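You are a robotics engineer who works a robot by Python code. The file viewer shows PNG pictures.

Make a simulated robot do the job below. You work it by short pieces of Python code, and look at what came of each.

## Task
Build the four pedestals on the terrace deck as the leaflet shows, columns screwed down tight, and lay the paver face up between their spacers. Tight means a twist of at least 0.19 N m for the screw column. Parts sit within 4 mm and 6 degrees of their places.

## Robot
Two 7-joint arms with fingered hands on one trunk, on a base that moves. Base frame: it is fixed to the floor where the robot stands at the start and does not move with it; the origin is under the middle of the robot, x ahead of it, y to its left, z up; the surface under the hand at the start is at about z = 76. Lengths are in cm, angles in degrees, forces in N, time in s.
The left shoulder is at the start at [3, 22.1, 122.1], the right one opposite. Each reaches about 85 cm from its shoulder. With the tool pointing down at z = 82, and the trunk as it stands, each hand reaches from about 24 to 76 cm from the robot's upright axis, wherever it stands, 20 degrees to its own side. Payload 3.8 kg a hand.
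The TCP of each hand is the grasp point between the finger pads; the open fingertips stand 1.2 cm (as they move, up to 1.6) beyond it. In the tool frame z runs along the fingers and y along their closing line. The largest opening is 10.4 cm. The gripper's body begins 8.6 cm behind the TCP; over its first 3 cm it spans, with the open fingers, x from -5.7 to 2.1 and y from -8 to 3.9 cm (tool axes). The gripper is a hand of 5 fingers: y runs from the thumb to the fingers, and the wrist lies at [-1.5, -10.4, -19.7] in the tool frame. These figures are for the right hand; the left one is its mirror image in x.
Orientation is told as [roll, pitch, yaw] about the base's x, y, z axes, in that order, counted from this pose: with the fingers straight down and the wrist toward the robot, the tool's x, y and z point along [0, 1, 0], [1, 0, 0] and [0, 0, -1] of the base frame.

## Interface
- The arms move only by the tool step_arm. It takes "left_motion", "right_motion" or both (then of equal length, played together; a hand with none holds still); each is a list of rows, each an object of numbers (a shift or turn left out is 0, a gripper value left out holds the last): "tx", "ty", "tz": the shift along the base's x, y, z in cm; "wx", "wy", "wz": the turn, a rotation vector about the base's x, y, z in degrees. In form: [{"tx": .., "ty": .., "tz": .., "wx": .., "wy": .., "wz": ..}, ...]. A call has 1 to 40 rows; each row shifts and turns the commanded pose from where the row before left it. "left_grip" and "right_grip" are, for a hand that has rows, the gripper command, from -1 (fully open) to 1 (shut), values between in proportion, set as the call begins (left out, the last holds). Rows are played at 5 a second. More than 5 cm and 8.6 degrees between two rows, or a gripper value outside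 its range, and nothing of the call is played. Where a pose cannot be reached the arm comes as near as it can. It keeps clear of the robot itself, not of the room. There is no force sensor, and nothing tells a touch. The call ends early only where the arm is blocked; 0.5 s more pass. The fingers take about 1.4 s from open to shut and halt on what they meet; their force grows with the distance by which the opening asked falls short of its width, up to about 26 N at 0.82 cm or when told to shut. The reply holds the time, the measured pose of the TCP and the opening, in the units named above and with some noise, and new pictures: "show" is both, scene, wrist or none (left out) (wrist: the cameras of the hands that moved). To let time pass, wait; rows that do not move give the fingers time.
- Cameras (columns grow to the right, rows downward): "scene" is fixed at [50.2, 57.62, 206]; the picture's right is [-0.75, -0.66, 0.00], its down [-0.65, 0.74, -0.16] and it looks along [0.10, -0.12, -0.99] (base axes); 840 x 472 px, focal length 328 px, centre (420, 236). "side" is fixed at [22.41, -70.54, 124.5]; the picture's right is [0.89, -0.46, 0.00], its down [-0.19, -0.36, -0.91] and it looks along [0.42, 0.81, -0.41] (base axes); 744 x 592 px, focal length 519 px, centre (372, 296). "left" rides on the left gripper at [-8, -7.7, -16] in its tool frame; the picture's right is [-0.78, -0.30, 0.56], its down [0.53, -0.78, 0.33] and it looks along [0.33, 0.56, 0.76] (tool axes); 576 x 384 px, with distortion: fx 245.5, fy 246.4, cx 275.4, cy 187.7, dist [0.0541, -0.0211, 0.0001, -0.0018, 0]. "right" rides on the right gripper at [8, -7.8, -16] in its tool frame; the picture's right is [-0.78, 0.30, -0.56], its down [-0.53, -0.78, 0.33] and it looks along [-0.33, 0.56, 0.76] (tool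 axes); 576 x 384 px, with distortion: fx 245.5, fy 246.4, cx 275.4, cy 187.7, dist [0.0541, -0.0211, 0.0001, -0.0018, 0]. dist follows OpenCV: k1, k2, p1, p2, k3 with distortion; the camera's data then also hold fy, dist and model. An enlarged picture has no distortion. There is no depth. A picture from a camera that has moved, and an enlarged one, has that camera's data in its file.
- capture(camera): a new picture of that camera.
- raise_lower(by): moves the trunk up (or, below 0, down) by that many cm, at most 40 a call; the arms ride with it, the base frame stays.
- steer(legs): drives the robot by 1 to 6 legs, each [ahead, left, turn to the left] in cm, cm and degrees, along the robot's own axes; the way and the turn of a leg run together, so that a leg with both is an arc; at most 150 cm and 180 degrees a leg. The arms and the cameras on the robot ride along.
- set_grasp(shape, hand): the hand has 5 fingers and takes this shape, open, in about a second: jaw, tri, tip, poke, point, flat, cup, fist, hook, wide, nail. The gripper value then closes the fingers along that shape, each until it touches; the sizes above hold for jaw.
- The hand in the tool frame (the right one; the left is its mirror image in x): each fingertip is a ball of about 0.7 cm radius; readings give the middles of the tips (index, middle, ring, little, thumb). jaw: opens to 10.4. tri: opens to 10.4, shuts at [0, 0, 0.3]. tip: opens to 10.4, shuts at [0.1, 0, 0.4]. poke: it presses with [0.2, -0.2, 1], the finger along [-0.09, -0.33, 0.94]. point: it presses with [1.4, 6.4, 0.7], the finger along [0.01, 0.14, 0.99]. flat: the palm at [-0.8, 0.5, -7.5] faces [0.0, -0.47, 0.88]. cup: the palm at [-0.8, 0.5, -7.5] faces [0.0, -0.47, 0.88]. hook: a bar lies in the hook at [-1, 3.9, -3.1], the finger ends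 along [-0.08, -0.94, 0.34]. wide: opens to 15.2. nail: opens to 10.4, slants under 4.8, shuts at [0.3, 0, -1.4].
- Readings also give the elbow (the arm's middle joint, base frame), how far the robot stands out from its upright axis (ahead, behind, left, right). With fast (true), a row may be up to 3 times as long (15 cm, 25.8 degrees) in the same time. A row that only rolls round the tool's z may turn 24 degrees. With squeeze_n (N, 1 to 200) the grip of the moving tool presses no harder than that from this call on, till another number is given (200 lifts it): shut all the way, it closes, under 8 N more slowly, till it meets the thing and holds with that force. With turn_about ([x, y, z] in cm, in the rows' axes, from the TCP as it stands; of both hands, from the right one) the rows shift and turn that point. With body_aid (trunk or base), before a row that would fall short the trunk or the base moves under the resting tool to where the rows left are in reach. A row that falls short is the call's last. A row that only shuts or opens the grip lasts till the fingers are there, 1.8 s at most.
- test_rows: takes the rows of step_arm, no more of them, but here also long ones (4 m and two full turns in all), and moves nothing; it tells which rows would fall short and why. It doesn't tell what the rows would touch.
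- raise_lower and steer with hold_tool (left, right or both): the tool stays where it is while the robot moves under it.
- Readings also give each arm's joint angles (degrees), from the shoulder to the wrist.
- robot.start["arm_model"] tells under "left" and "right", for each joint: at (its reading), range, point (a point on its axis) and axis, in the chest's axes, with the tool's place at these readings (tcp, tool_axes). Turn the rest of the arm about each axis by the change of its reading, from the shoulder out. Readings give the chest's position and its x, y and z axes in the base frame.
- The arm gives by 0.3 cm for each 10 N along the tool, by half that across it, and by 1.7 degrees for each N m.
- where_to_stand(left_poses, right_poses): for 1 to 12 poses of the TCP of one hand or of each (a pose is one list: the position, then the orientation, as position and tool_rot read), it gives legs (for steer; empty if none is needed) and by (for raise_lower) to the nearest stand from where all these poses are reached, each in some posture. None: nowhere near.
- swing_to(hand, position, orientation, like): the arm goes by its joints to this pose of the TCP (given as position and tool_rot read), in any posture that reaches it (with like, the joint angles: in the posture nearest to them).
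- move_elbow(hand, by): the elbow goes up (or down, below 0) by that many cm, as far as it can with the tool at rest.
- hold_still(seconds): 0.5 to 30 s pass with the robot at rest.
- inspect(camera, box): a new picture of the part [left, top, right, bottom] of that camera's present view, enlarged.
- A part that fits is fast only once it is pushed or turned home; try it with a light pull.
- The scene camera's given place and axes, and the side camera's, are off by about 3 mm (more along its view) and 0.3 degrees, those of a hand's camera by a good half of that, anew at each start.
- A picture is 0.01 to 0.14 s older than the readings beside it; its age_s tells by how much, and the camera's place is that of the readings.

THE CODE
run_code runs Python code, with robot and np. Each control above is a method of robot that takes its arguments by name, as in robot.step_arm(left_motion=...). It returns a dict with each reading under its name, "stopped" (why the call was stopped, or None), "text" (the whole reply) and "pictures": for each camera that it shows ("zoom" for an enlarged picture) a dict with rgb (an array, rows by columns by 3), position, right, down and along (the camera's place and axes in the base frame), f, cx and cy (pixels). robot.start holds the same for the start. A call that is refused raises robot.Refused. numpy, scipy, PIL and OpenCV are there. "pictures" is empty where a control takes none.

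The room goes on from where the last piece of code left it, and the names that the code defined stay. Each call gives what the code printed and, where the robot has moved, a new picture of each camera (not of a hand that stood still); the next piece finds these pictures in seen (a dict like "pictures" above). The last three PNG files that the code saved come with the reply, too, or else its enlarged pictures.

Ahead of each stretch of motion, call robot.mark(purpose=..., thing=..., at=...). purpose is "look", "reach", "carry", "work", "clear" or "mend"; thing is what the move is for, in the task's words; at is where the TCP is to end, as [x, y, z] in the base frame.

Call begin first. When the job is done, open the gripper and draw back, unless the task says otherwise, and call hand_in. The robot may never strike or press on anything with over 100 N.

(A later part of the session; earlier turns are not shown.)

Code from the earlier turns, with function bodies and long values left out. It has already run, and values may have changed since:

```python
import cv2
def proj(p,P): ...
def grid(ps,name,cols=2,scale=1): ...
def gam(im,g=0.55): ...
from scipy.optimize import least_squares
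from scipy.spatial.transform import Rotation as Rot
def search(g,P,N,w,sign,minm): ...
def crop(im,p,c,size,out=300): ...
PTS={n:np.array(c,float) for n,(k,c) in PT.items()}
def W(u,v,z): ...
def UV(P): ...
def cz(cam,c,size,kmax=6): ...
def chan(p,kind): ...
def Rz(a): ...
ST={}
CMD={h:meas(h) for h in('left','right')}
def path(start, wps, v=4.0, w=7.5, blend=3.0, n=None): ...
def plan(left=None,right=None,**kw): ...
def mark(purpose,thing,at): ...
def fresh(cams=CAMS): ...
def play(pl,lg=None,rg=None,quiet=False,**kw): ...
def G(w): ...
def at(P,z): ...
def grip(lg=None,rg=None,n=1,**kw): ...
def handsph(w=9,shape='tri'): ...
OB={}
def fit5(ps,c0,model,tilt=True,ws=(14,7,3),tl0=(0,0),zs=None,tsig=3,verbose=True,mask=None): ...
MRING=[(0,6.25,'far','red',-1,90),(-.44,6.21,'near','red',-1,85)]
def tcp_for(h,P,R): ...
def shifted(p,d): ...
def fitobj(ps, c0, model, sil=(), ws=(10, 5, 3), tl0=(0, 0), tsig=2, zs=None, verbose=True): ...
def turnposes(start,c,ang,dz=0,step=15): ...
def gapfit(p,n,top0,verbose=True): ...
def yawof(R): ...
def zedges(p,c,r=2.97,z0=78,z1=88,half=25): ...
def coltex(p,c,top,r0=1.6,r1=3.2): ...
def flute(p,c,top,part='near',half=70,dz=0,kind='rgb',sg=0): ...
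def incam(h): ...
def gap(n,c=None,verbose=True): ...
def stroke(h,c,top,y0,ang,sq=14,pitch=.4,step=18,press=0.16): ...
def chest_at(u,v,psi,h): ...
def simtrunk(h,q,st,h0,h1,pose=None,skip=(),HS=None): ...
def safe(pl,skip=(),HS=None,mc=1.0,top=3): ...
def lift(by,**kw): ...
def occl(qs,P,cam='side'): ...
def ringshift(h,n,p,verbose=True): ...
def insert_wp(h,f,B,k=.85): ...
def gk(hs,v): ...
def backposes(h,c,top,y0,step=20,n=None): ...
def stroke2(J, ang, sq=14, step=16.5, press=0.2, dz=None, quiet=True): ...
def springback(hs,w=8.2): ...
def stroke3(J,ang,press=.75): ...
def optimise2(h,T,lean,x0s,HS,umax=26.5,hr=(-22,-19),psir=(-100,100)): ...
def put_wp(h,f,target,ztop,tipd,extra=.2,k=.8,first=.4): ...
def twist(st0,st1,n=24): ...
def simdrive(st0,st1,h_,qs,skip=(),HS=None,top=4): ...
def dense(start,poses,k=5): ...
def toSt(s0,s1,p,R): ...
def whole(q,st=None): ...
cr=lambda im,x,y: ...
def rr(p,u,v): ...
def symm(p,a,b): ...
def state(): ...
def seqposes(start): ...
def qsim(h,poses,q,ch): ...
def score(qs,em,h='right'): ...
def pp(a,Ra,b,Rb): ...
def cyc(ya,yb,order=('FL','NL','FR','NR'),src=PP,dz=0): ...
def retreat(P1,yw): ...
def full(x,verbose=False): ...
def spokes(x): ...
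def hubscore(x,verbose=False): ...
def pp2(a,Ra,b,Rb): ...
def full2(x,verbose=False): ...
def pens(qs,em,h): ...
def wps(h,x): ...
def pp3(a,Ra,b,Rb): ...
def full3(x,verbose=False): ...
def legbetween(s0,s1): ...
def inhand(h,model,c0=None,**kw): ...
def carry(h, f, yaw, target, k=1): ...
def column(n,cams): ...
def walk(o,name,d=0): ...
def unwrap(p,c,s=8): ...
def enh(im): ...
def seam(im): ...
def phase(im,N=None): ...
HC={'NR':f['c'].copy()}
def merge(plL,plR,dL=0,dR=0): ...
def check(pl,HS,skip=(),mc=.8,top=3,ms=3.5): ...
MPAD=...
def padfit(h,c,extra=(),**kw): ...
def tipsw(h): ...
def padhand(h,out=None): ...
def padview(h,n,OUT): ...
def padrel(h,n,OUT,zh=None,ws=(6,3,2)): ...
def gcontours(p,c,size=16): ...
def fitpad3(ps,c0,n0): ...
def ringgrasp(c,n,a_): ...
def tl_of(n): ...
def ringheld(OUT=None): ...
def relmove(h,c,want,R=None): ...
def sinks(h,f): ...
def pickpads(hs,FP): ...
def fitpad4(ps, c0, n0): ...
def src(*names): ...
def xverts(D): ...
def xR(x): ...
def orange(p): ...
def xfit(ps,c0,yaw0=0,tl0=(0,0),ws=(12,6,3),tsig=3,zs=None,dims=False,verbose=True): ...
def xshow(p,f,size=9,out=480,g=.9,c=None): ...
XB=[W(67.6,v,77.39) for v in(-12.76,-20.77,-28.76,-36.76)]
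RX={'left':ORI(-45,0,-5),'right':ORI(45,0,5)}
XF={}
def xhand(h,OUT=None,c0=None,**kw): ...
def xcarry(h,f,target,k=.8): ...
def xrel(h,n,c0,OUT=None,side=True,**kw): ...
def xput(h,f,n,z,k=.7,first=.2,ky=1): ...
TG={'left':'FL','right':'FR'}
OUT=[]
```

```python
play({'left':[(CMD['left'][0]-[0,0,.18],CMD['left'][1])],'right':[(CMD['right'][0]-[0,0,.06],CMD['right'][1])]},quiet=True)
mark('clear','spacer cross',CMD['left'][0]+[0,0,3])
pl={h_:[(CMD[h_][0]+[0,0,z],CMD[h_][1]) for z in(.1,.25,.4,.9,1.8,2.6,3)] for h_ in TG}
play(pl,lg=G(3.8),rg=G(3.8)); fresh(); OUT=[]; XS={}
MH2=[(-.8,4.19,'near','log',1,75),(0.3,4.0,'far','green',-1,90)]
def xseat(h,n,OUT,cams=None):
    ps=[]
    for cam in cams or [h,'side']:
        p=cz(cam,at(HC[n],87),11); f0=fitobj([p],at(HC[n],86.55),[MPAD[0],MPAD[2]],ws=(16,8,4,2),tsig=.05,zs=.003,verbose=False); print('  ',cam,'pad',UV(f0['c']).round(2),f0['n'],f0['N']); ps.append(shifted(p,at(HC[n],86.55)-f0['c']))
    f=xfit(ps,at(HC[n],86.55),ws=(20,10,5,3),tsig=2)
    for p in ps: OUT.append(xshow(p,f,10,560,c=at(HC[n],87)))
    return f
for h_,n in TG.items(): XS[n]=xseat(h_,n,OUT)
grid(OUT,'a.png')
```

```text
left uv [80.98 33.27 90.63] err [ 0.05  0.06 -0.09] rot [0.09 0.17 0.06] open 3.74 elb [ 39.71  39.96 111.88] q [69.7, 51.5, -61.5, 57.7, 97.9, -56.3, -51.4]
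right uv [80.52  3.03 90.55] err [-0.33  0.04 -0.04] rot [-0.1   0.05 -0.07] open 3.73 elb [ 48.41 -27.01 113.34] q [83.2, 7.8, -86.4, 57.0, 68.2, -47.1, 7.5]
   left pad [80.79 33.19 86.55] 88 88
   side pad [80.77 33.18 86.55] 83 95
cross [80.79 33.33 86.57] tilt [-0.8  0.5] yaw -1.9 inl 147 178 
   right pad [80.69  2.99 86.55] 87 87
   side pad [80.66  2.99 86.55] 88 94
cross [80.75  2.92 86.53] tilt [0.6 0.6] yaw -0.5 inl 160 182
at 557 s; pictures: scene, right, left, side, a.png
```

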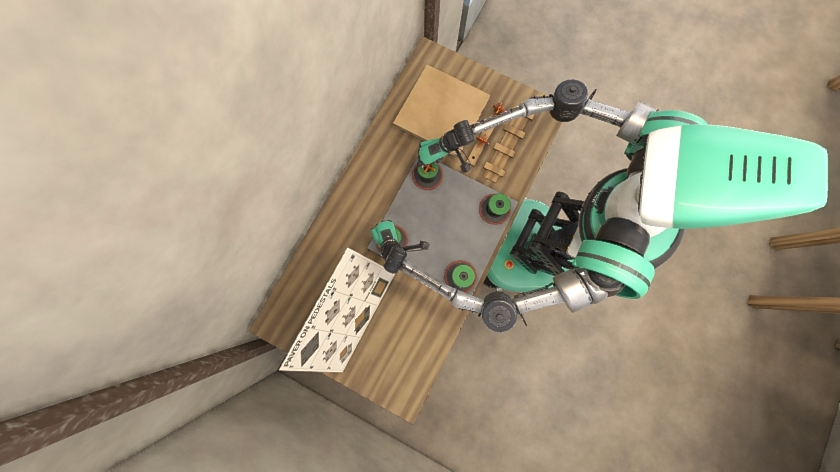

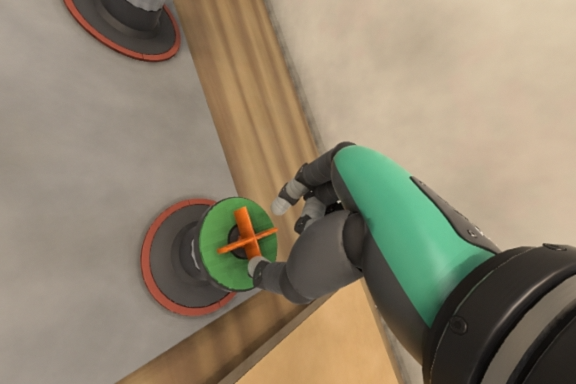

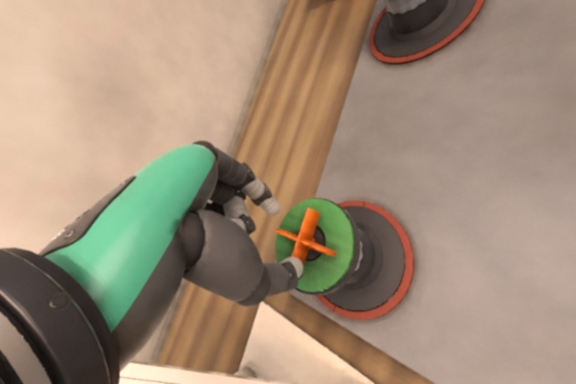

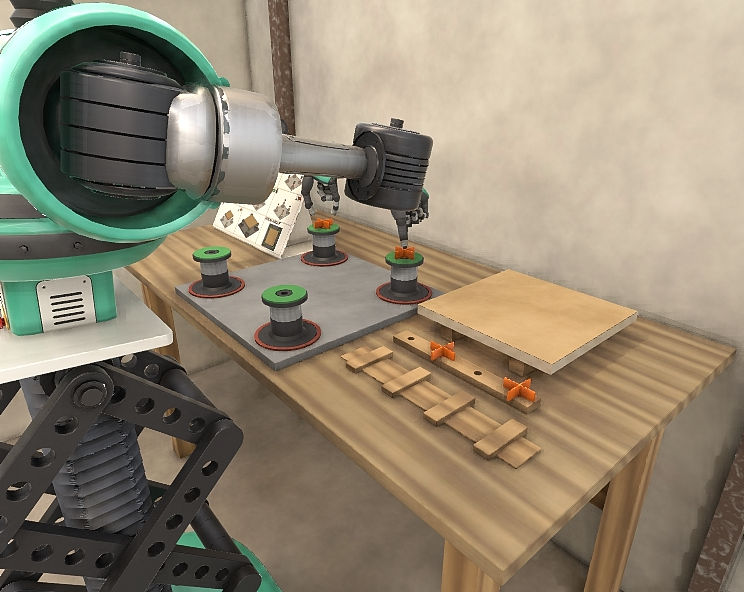

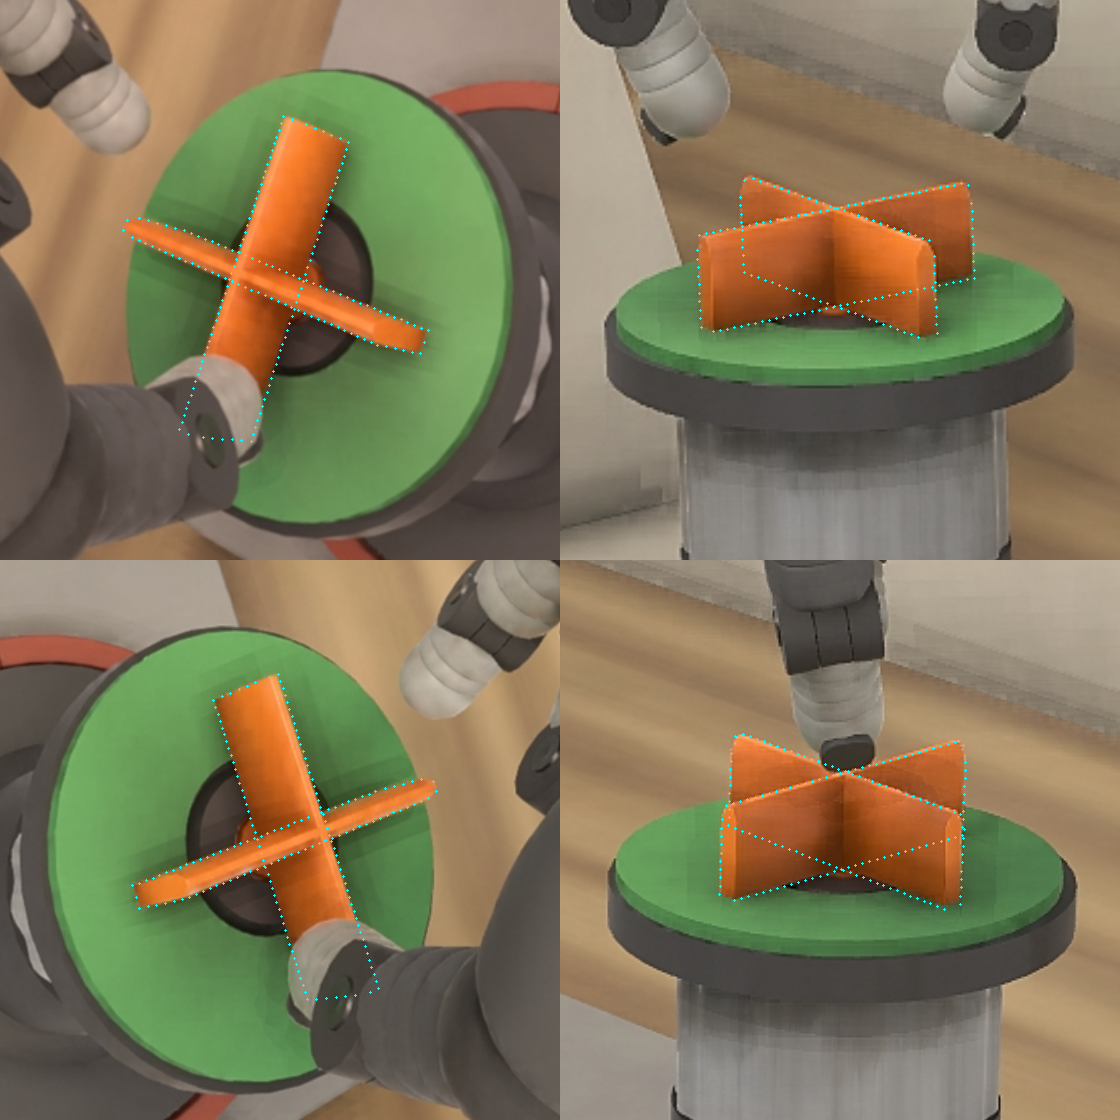

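```python
PC0=W(88.1,-23.8,81.55)
OUT=[]
for (u,v) in((73.2,-8.9),(73.2,-38.7),(103,-38.7),(103,-8.9)):
    c=W(u,v,81); p=cz('side',c,8); OUT.append(crop(gam(p,.8),p,c,8,400))
for (u,v) in((73.2,-8.9),(73.2,-38.7),(103,-38.7),(103,-8.9)):
    c=W(u,v,81); p=cz('scene',c,12); OUT.append(crop(gam(p,.8),p,c,8,400))
grid(OUT,'a.png',cols=4); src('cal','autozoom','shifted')
```

```text
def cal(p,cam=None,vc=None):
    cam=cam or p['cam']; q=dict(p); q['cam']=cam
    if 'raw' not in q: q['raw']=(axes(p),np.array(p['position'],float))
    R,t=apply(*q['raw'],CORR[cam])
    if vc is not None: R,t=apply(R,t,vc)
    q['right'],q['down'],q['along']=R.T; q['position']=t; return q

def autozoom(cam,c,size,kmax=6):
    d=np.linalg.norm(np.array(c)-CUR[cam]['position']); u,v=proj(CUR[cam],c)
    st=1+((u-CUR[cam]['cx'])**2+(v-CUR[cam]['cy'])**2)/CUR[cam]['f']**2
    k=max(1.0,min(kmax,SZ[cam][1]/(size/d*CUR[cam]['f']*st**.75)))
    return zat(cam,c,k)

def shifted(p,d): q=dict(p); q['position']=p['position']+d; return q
at 557 s; pictures: a.png
```

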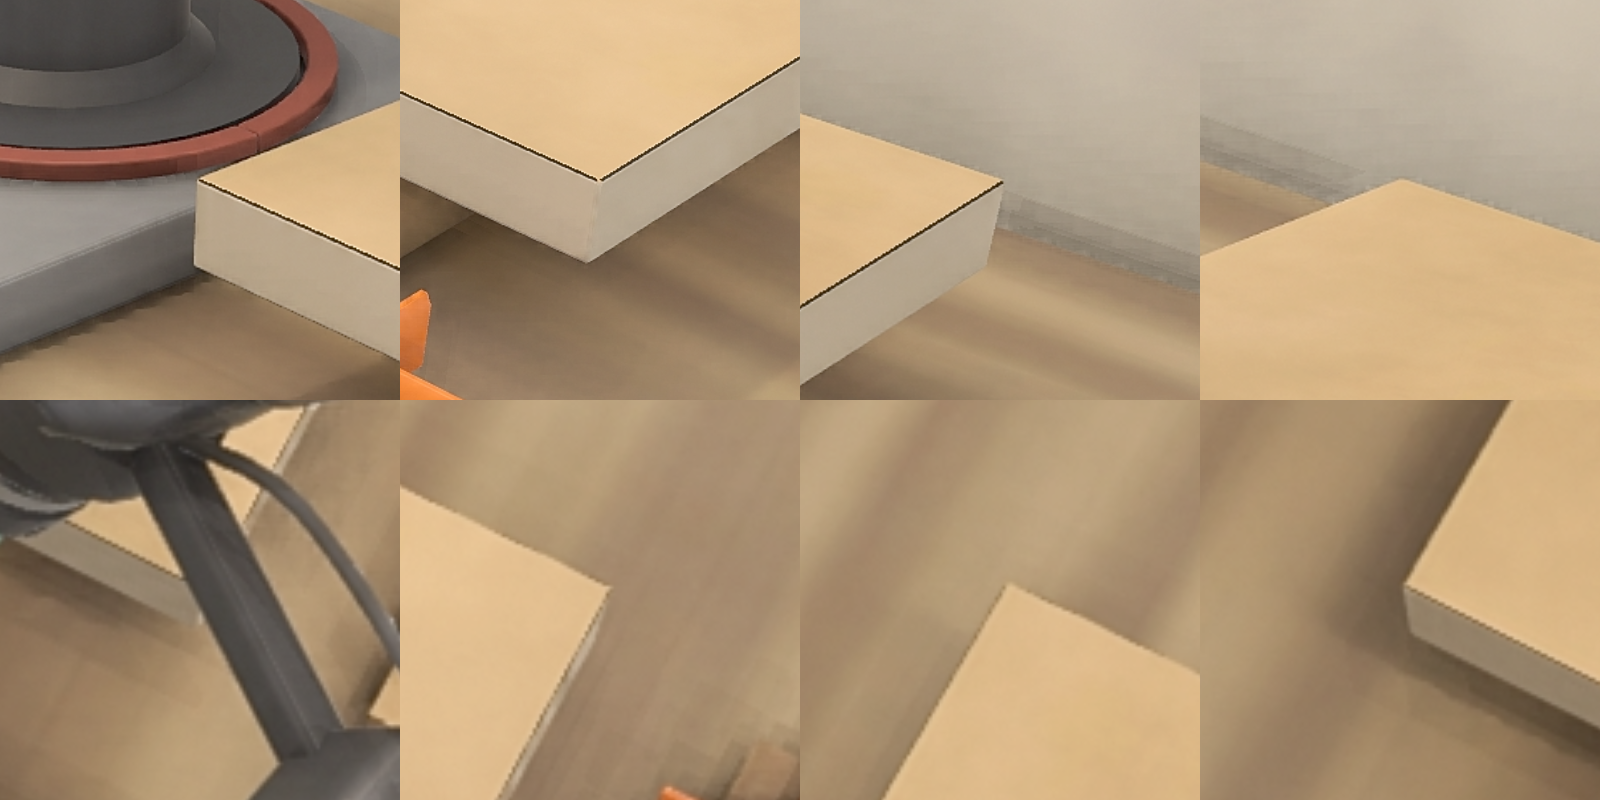

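```python
PD=dict(a=29.8,b=29.8,t=1.8)
def pverts(D): return np.array([(su*D['a']/2,sv*D['b']/2,z) for z in(0,-D['t']) for su,sv in((-1,-1),(1,-1),(1,1),(-1,1))])
PE=[(0,1),(1,2),(2,3),(3,0),(4,5),(5,6),(6,7),(7,4),(0,4),(1,5),(2,6),(3,7)]
PN=np.array([(0,-1,0),(1,0,0),(0,1,0),(-1,0,0)],float)
def pvis(p,V,R):
    cp=np.array(p['position']); fv=[(cp-V[k])@(R@PN[k])>0 for k in range(4)]; top=(cp-V[0])@R[:,2]>0; E=[]
    for k in range(4):
        if top or fv[k]: E.append((k,'in' if (top and fv[k]) else 'sil'))
        if fv[k]: E.append((4+k,'sil'))
        if fv[k]!=fv[k-1]: E.append((8+k,'sil'))
    return E
def pfit(ps,c0,yaw0=0,tl0=(0,0),ws=(12,6,3),tsig=2,zs=None,dims=False,verbose=True,step=.25,xs=None):
    keys=['a','b','t']; x=np.r_[c0,tl0,np.radians(yaw0),[PD[k] for k in keys] if dims else []].astype(float)
    def V(x): return pverts(dict(zip(keys,x[6:])) if dims else PD)@xR(x).T+x[:3]
    for w in ws:
        E=[]; Vx=V(x)
        for p in ps:
            H_,W_=p['rgb'].shape[:2]
            for k,kind in pvis(p,Vx,xR(x)):
                i,j=PE[k]; n=int(np.linalg.norm(Vx[i]-Vx[j])/step); s=(np.arange(n)+.5)/n; s=s[1:-1]; X=Vx[i]*(1-s[:,None])+Vx[j]*s[:,None]
                fr=(X-p['position'])@np.array(p['along'])>3; s=s[fr]; X=X[fr]
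                if len(s)<2: continue
                P=proj(p,X); T=proj(p,X+(Vx[j]-Vx[i])*1e-3)-P; N=np.stack([T[:,1],-T[:,0]],-1); N/=np.linalg.norm(N,axis=1)[:,None]
                m=(P[:,0]>5)&(P[:,0]<W_-5)&(P[:,1]>5)&(P[:,1]<H_-5)
                if m.sum()<2: continue
                q,ok=search(chan(p,'wood' if kind=='in' else 'log'),P[m],N[m],w,0,1.2)
                if ok.any(): E.append((p,i,j,s[m][ok],q[ok],N[m][ok]))
        def pix(x):
            Vx=V(x); return np.concatenate([((proj(p,Vx[i]*(1-s[:,None])+Vx[j]*s[:,None])-q)*N).sum(1) for p,i,j,s,q,N in E])
        fs=max(w/5,.8)
        def res(x):
            r=pix(x)/fs; r=np.sign(r)*np.sqrt(np.log1p(r*r)); return np.r_[r,(x[3:5]-np.array(tl0))/np.radians(tsig),(x[2]-c0[2])/(zs or 100),(x[:2]-c0[:2])/(xs or 100)]
        x=least_squares(res,x).x
    r=pix(x); R=xR(x); f=dict(c=x[:3],tl=x[3:5],yaw=np.degrees(x[5]),R=R,ax=R[:,2],V=V(x),n=int((abs(r)<1.5).sum()),N=len(r),dims=x[6:])
    if verbose: print('paver',UV(x[:3]).round(2),'tilt',np.degrees(UV([x[3],x[4],0]))[:2].round(2),'yaw %.2f'%f['yaw'],'inl',f['n'],f['N'],x[6:].round(2))
    return f
def pshow(p,f,c,size=8,out=400,g=.8,xs=()):
    im=crop(gam(p,g).copy(),p,c,size,out); d=(c-p['position'])@np.array(p['along']); uv=proj(p,c); k=out/(size/d*p['f'])
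    for e,_ in pvis(p,f['V'],f['R']):
        i,j=PE[e]; s=np.linspace(0,1,int(np.linalg.norm(f['V'][i]-f['V'][j])/.15))[:,None]; X=f['V'][i]*(1-s)+f['V'][j]*s; X=X[(X-p['position'])@np.array(p['along'])>3]
        for q in (proj(p,X)-uv)*k+out/2:
            if abs(q).max()<2000: cv2.circle(im,(int(q[0]),int(q[1])),1,(0,0,255),-1)
    return im
CS=[W(u,v,81) for u,v in((73.2,-8.9),(73.2,-38.7),(103,-38.7),(103,-8.9))]
pS=[cz('side',c,8) for c in CS]; pC=[cz('scene',c,12) for c in CS]
fa=pfit(pS+pC,PC0,ws=(20,10,5,3),tsig=.02,dims=True)
fb=pfit(pC,fa['c'],fa['yaw'],ws=(5,3),tsig=.02,zs=.002,dims=True); fc=pfit(pS,fa['c'],fa['yaw'],ws=(5,3),tsig=.02,zs=.002,dims=True)
grid([pshow(p,fa,c) for p,c in zip(pS+pC,CS+CS)],'a.png',cols=4)
for n in('NR','NL','FL','FR'):
    p=cz('scene',PTS[n],18); 
    try:
        fr=fit5([p],PTS[n],MRING,tilt=False,zs=.002,ws=(7,3,2),verbose=False); fp=fitobj([p],at(HC[n],86.55),MPAD[:3],ws=(8,4,2),tsig=.05,zs=.003,verbose=False); print(n,'ring',UV(fr['c']).round(2),fr['n'],'pad',UV(fp['c']).round(2),fp['n'])
    except Exception as e: print(n,e)
```

```text
paver [ 87.95 -23.83  81.48] tilt [-0.   -0.01] yaw -0.11 inl 1787 1991 [29.84 29.87  1.87]
paver [ 87.94 -23.81  81.48] tilt [ 0. -0.] yaw -0.11 inl 965 1162 [29.85 29.88  1.78]
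paver [ 87.98 -23.84  81.48] tilt [-0.01 -0.  ] yaw -0.11 inl 828 828 [29.87 29.87  1.88]
NR ring [50.27  2.94 78.29] 93 pad [50.17  3.01 86.55] 150
NL ring [50.34 33.42 78.29] 97 pad [50.16 33.37 86.55] 150
FL ring [80.76 33.37 78.29] 39 pad [80.79 33.19 86.55] 39
FR ring [80.76  2.88 78.29] 92 pad [80.66  2.97 86.55] 106
at 557 s; pictures: a.png
```

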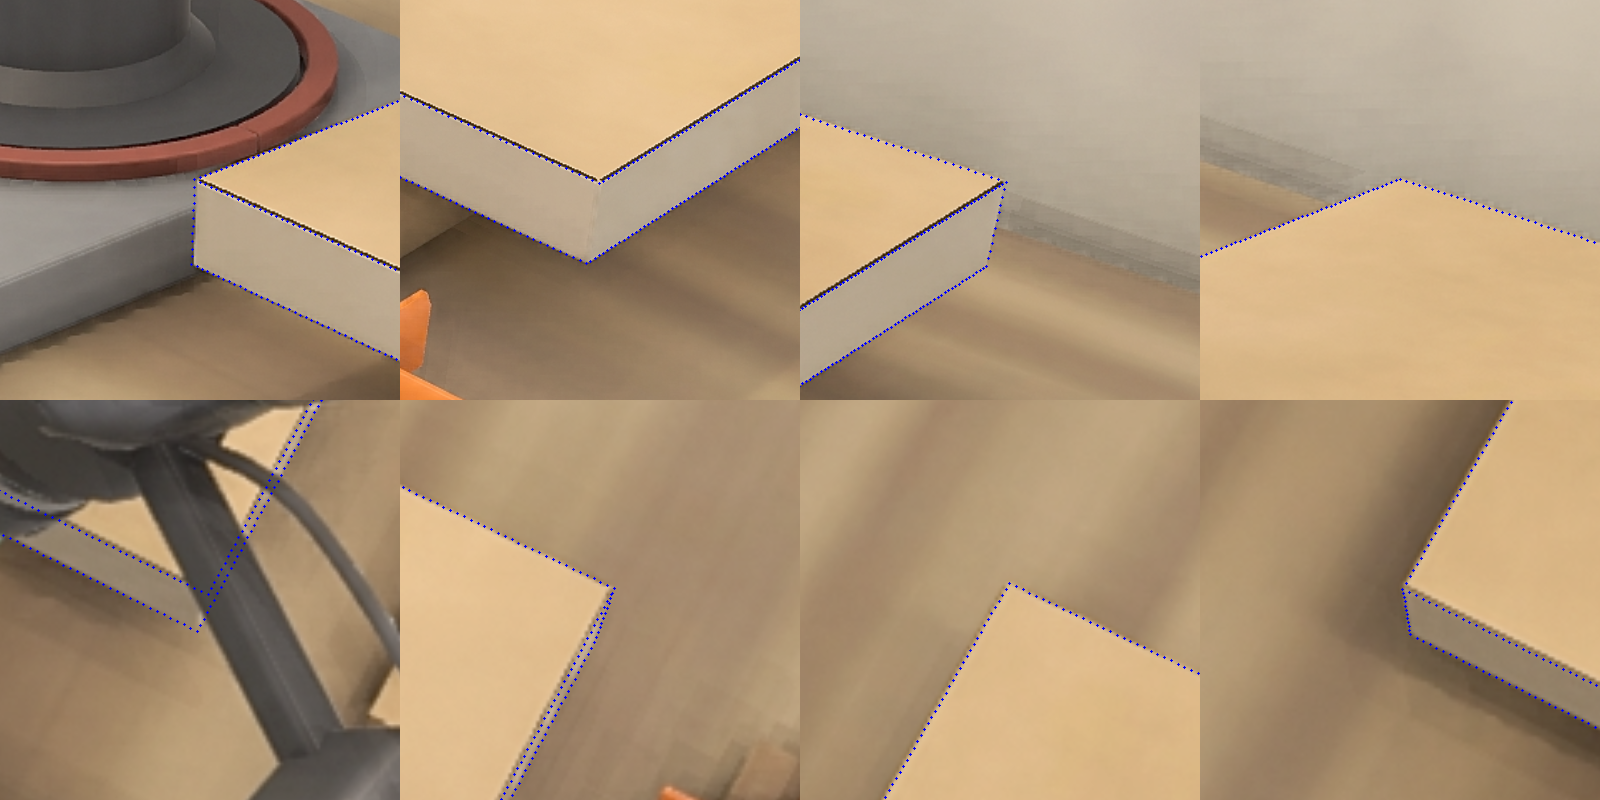

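```python
PD.update(a=29.86,b=29.86,t=1.87); FPV=fa
h='left'; p=cz(h,at(HC['FL'],87),10); f=xfit([p],XS['FL']['c'],XS['FL']['yaw'],ws=(12,6,3),tsig=.1,zs=.01)
gp=relmove(h,f['c']+[0,0,.85],[0,0,.6]); mark('work','spacer cross',gp)
play(plan(left=[(gp+[0,0,1],None),(gp,None)],v=[1.2,.6],blend=0),quiet=True); fresh([h])
OUT=[]; f=xhand(h,OUT,c0=f['c'],tsig=.1,zs=.01)
if np.linalg.norm(f['ci'][:2])<.25 and .45<f['ci'][2]<.8:
    grip(lg=1,squeeze_n=7,quiet=True); fresh(); XS['FL']=xseat(h,'FL',OUT)
grid(OUT,'a.png')
```

```text
cross [80.8  33.24 86.57] tilt [-0.1  0.1] yaw -1.8 inl 97 135 
cross [80.83 33.26 86.59] tilt [0.  0.1] yaw -1.6 inl 106 145 
   left in hand [ 0.01 -0.    0.68] open 3.74 [-0.02, 2.55, 0.39] [-0.1, -2.65, 0.27]
left tips [[-0.05, 0.77, 0.45], [0.81, -0.29, -5.21], [2.41, -0.67, -5.93], [3.62, -0.76, -6.58], [0.01, -1.41, 0.32]]
   left pad [80.66 33.24 86.55] 65 83
   side pad [80.7  33.28 86.55] 75 91
cross [80.81 33.33 86.61] tilt [-0.3 -0.7] yaw -2.6 inl 119 151
at 561 s; pictures: scene, left, side, a.png
```

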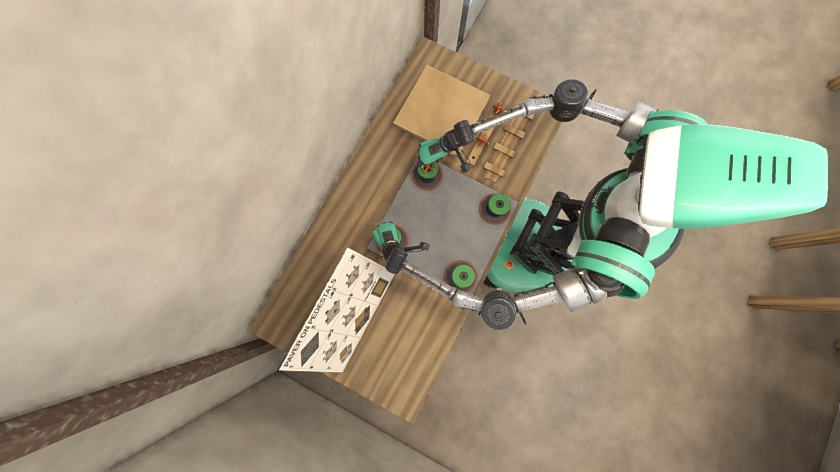

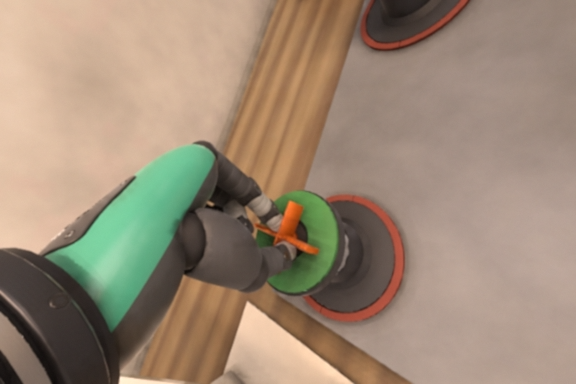

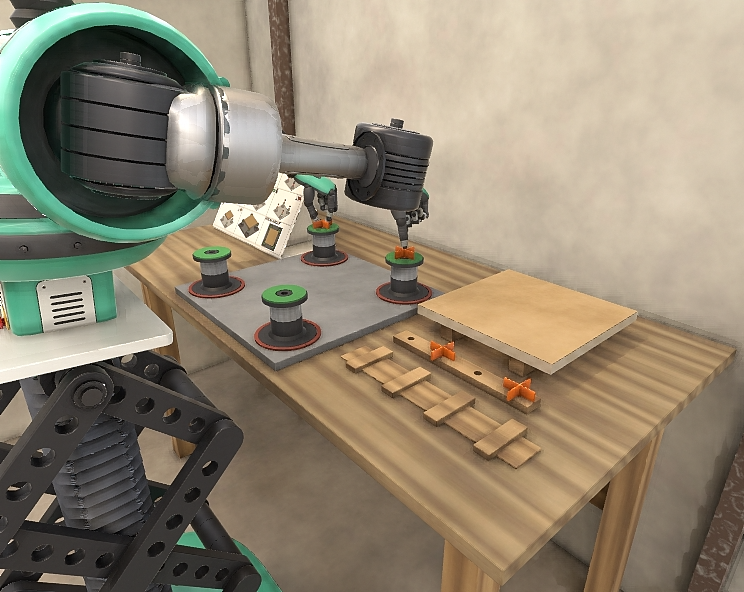

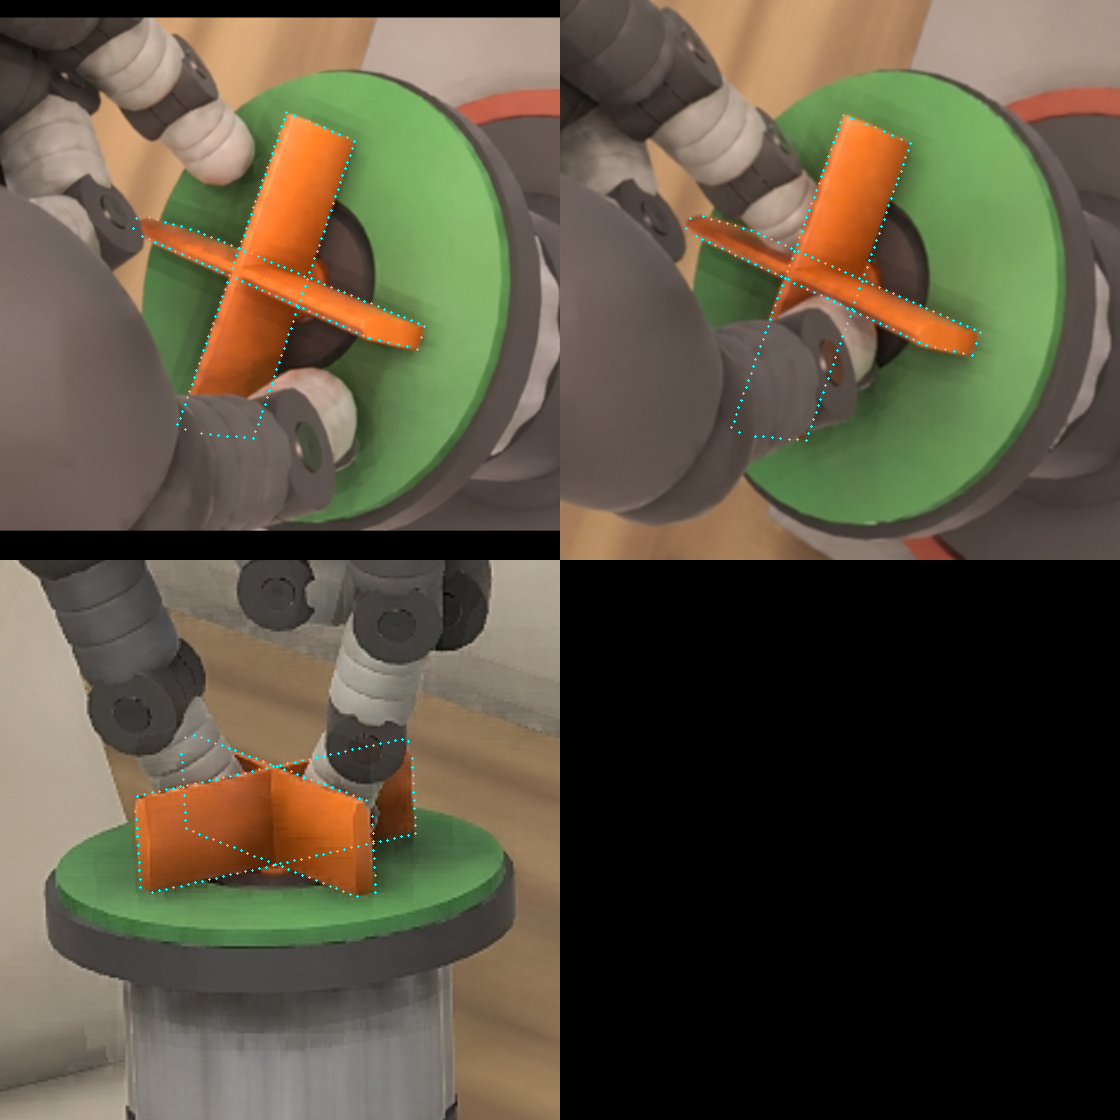

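```python
p0,R=CMD[h]; d=W(.17,.2,0)-W(0,0,0); R1=Rz(2.4)@R
play(plan(left=[(p0+d,R1)],v=.1,w=1,blend=0)); fresh(); OUT=[]
XS['FL']=xseat(h,'FL',OUT)
p=cz('side',PTS['FL'],18); fr=fit5([p],PTS['FL'],MRING,tilt=False,zs=.002,ws=(7,3,2),verbose=False); print('side ring',UV(fr['c']))
p=cz('left',PTS['FL'],18); fr=fit5([p],PTS['FL'],MRING,tilt=False,zs=.002,ws=(7,3,2),verbose=False); print('left ring',UV(fr['c'])); OUT.append(crop(gam(p,.6),p,PTS['FL'],18,560))
grid(OUT,'a.png')
```

```text
left uv [80.96 33.34 87.98] err [ 0.06 -0.   -0.15] rot [0.14 0.38 0.26] open 0.79 elb [ 39.44  39.52 110.98] q [68.5, 51.3, -64.2, 57.1, 98.6, -52.0, -50.0]
   left pad [80.83 33.36 86.55] 66 84
   side pad [81.07 34.05 86.55] 62 77
cross [80.94 33.32 86.44] tilt [-2.5  0.2] yaw 0.2 inl 105 142 
side ring [80.82 33.4  78.29]
left ring [80.81 33.39 78.29]
at 562 s; pictures: scene, side, a.png
```

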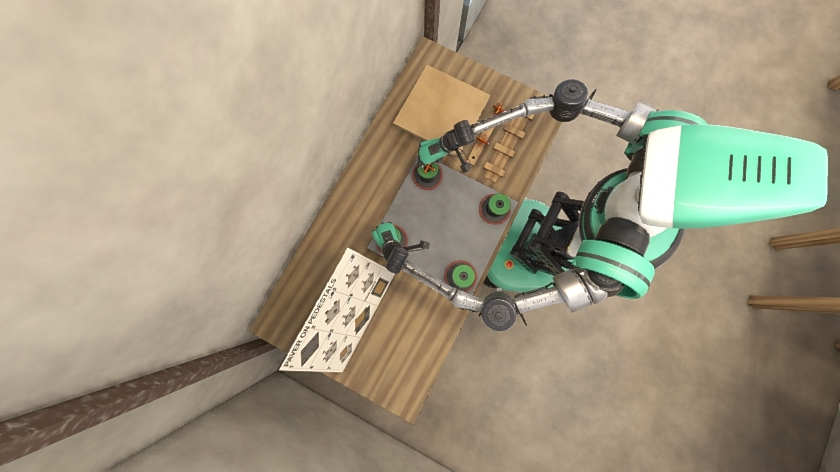

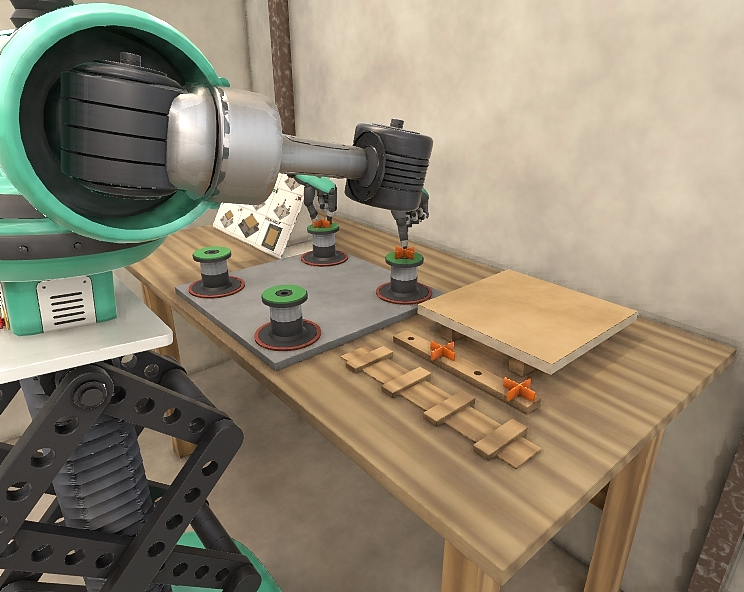

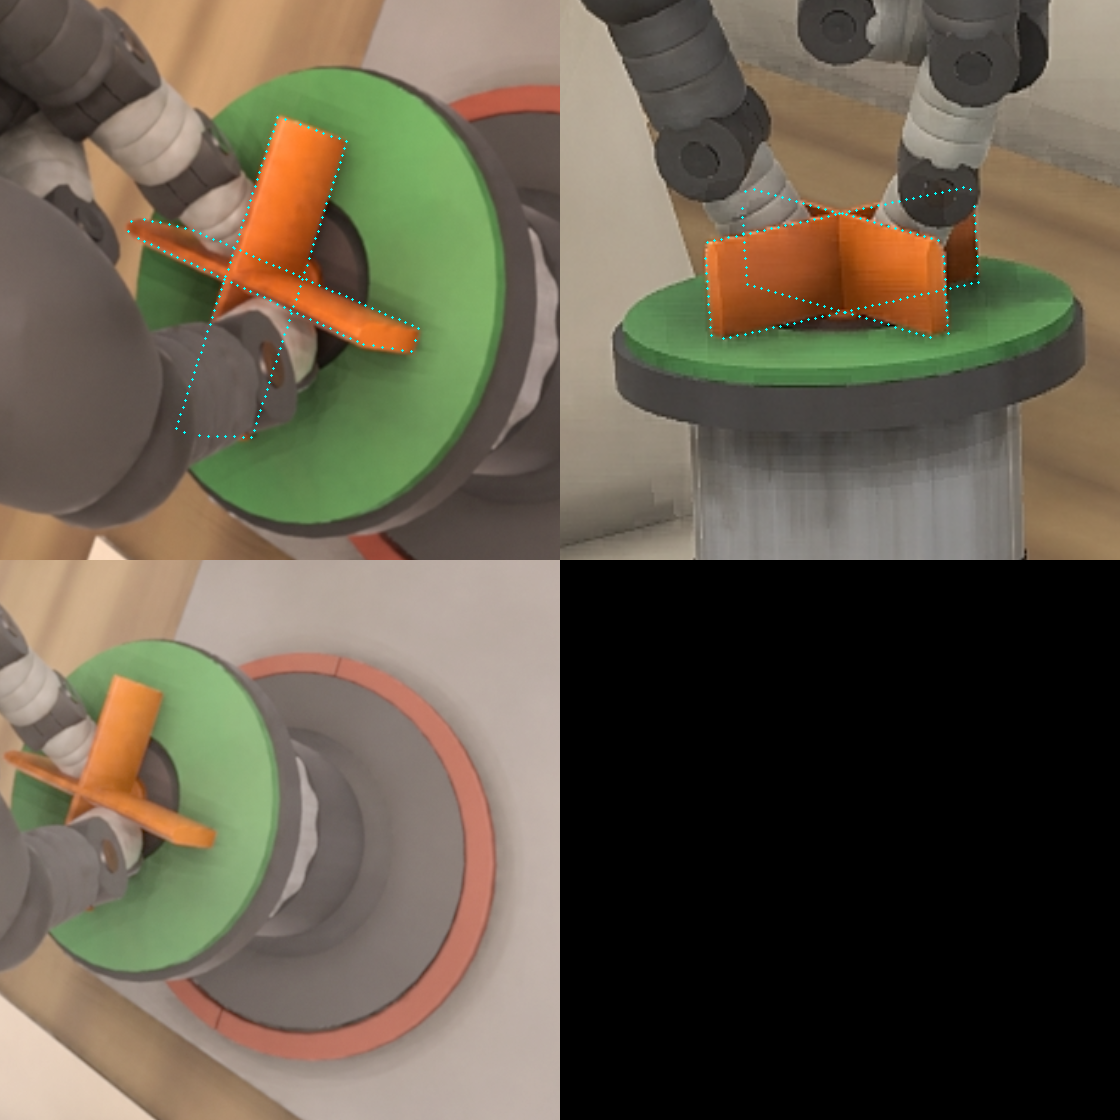

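```python
def xabs(h,n,OUT=None):
    pl_=ringshift(h,n,cz(h,at(HC[n],87),11),verbose=False); ps_=cz('side',at(HC[n],87),11)
    fp=fitobj([pl_,ps_],at(HC[n],86.6),[MPAD[0],MPAD[2]],ws=(16,8,4,2),tsig=3); f=xfit([pl_,ps_],fp['c'],ws=(16,8,4,3),tsig=3)
    if OUT is not None: OUT+=[xshow(pl_,f,11,560),xshow(ps_,f,11,560)]
    return f,fp
OUT=[]; f,fp=xabs(h,'FL',OUT); grid(OUT,'a.png')
```

```text
uv [80.77 33.34 86.67] tilt [-2.4  -0.47] inl 166 173
cross [80.76 33.4  86.71] tilt [-2.2 -0.2] yaw 0.4 inl 118 147
at 562 s; pictures: a.png
```

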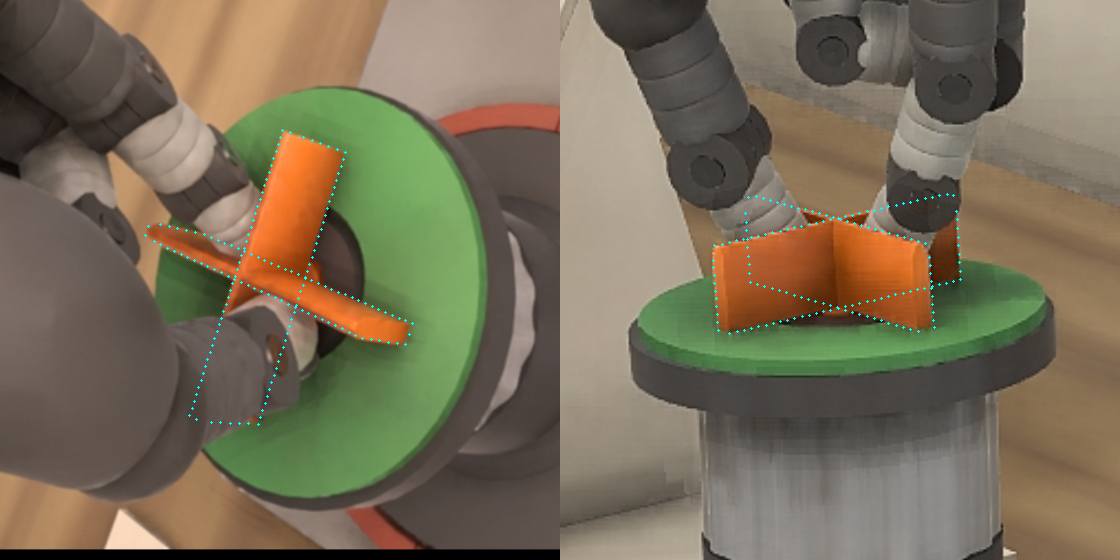

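```python
p0,R=CMD[h]; d=W(-.02,-.13,0)-W(0,0,0)
mark('clear','spacer cross',p0+[0,0,3])
play({h:[(p0+d,R)]*2},quiet=True)
play({h:[(p0+d+[0,0,z],R) for z in(0,.1,.3,.9,1.7,2.4,2.8)]},lg=G(3.8)); fresh(); OUT=[]
f,fp=xabs(h,'FL',OUT); XS['FL']=f
f2,fp2=xabs('right','FR',OUT); XS['FR']=f2
grid(OUT,'a.png')
```

```text
left uv [80.82 33.29 91.03] err [-0.05  0.08  0.1 ] rot [0.21 0.32 0.26] open 3.76 elb [ 39.57  40.54 112.51] q [70.7, 52.6, -63.6, 59.5, 97.3, -54.6, -47.3]
uv [80.73 33.26 86.53] tilt [0.03 0.19] inl 171 179
cross [80.73 33.31 86.57] tilt [-0.7  0.3] yaw 0.2 inl 149 178 
uv [80.7   3.01 86.53] tilt [-0.04  0.15] inl 176 182
cross [80.74  2.97 86.53] tilt [0.6 0.6] yaw -0.5 inl 161 182
at 566 s; pictures: scene, left, side, a.png
```

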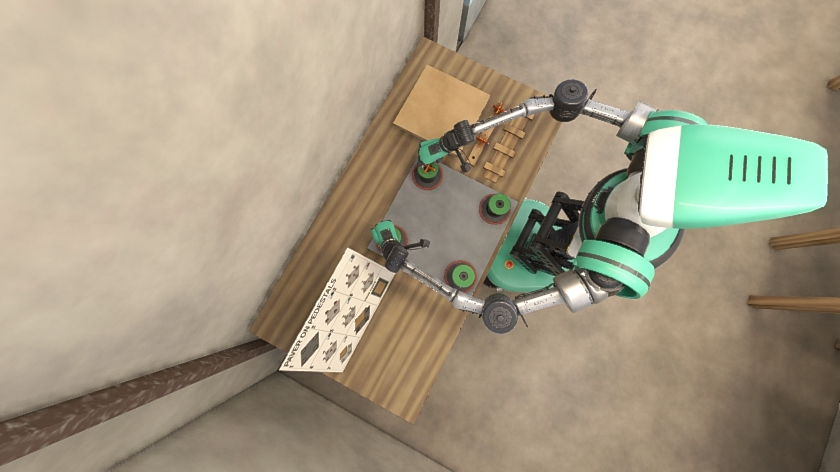

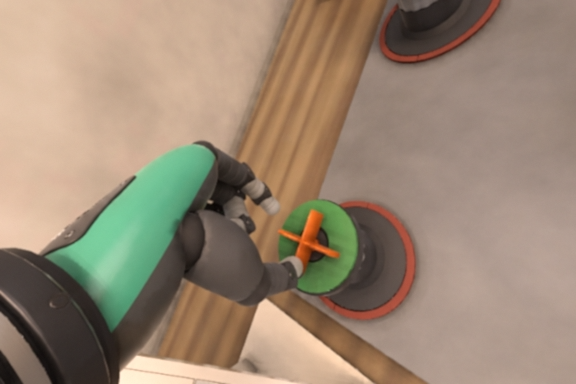

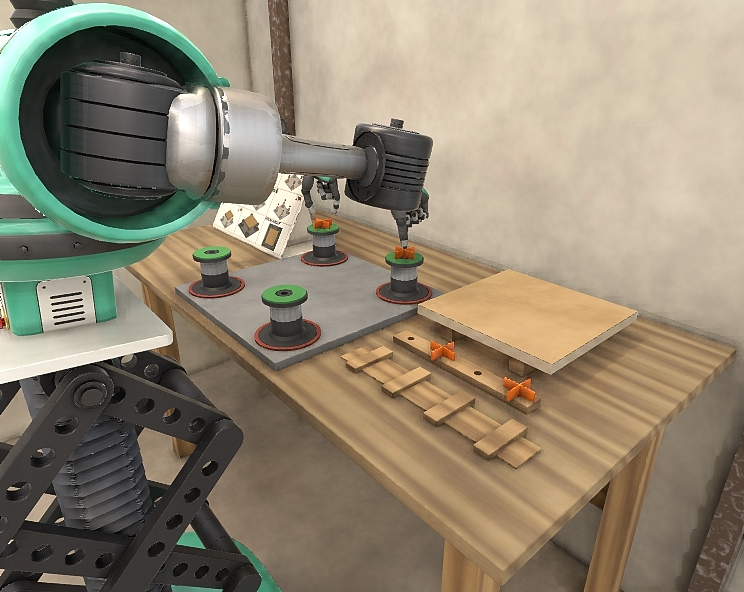

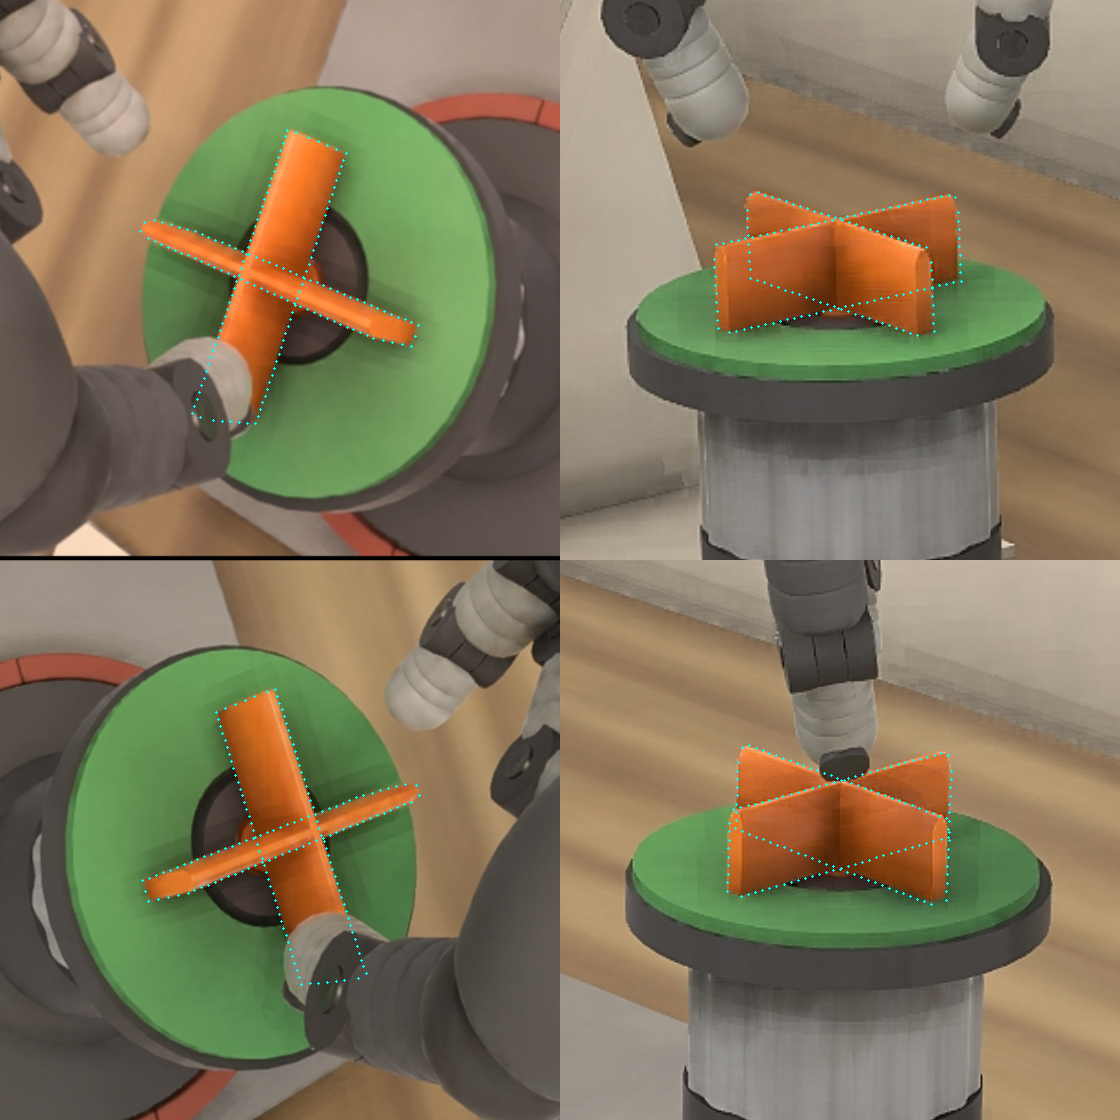

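```python
for n in('FL','FR'): o=list(OB[n]); o[3]=88.3; OB[n]=tuple(o)
wl=[(CMD['left'][0]+W(-3,-5,1)-W(0,0,0),None),(W(68,-8,90),RX['left']),(at(XB[1],84.5),RX['left']),(at(XB[1],81.5),RX['left'])]
wr=[(CMD['right'][0]+W(-2,-5,1)-W(0,0,0),None),(W(69,-28,89.5),RX['right']),(at(XB[3],84.5),RX['right']),(at(XB[3],81.5),RX['right'])]
HT=handsph(3.8,'tip')
pl=merge(path(CMD['left'],wl,v=[3,4.3,3.5,1.6],w=7),path(CMD['right'],wr,v=[3.5,4.3,3.3,1.6],w=7),0,0)
if check(pl,HT,mc=.5):
    mark('reach','spacer cross',at(XB[1],78.85)); play(pl); fresh(); OUT=[]
    for h_,i in(('left',1),('right',3)):
        p=cz(h_,XB[i]+[0,0,.8],10); XF[h_]=xfit([p],XB[i],ws=(20,10,5,3),tsig=.1,zs=.01); OUT.append(xshow(p,XF[h_],12,560))
    grid(OUT,'a.png')
```

```text
left err 0.0 q [ 67.   1. -85.  69.  39. -54.  32.] margin 23 j2 el [ 46.  16. 106.] [('x2', (1.3, 33, 35)), ('FL', (1.7, 29, 0)), ('paver', (2.6, 43, 35))]
right err 0.0 q [ 68.  70. -86.  90. 100. -34. -39.] margin 32 j2 el [ 31. -52. 114.] [('x4', (1.3, 33, 29)), ('FR', (1.4, 29, 0)), ('paver', (2.6, 43, 29))]
rows 18 arms apart 3.9 j6max [-49, -34]
left uv [ 67.54 -20.87  81.66] err [-0.06 -0.1   0.16] rot [0.07 0.21 0.19] open 3.76 elb [ 45.7   15.73 105.67] q [66.4, 0.3, -84.0, 69.1, 38.2, -54.3, 31.4]
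right uv [ 67.42 -36.6   81.57] err [-0.18  0.16  0.07] rot [-0.07 -0.07 -0.21] open 3.73 elb [ 30.56 -51.77 113.78] q [66.3, 70.3, -84.2, 90.6, 98.4, -34.0, -38.0]
cross [ 67.47 -20.71  77.39] tilt [-0.  0.] yaw 0.2 inl 114 129 
cross [ 67.55 -36.73  77.39] tilt [0.1 0. ] yaw 0.1 inl 102 131
at 570 s; pictures: scene, right, left, side, a.png
```

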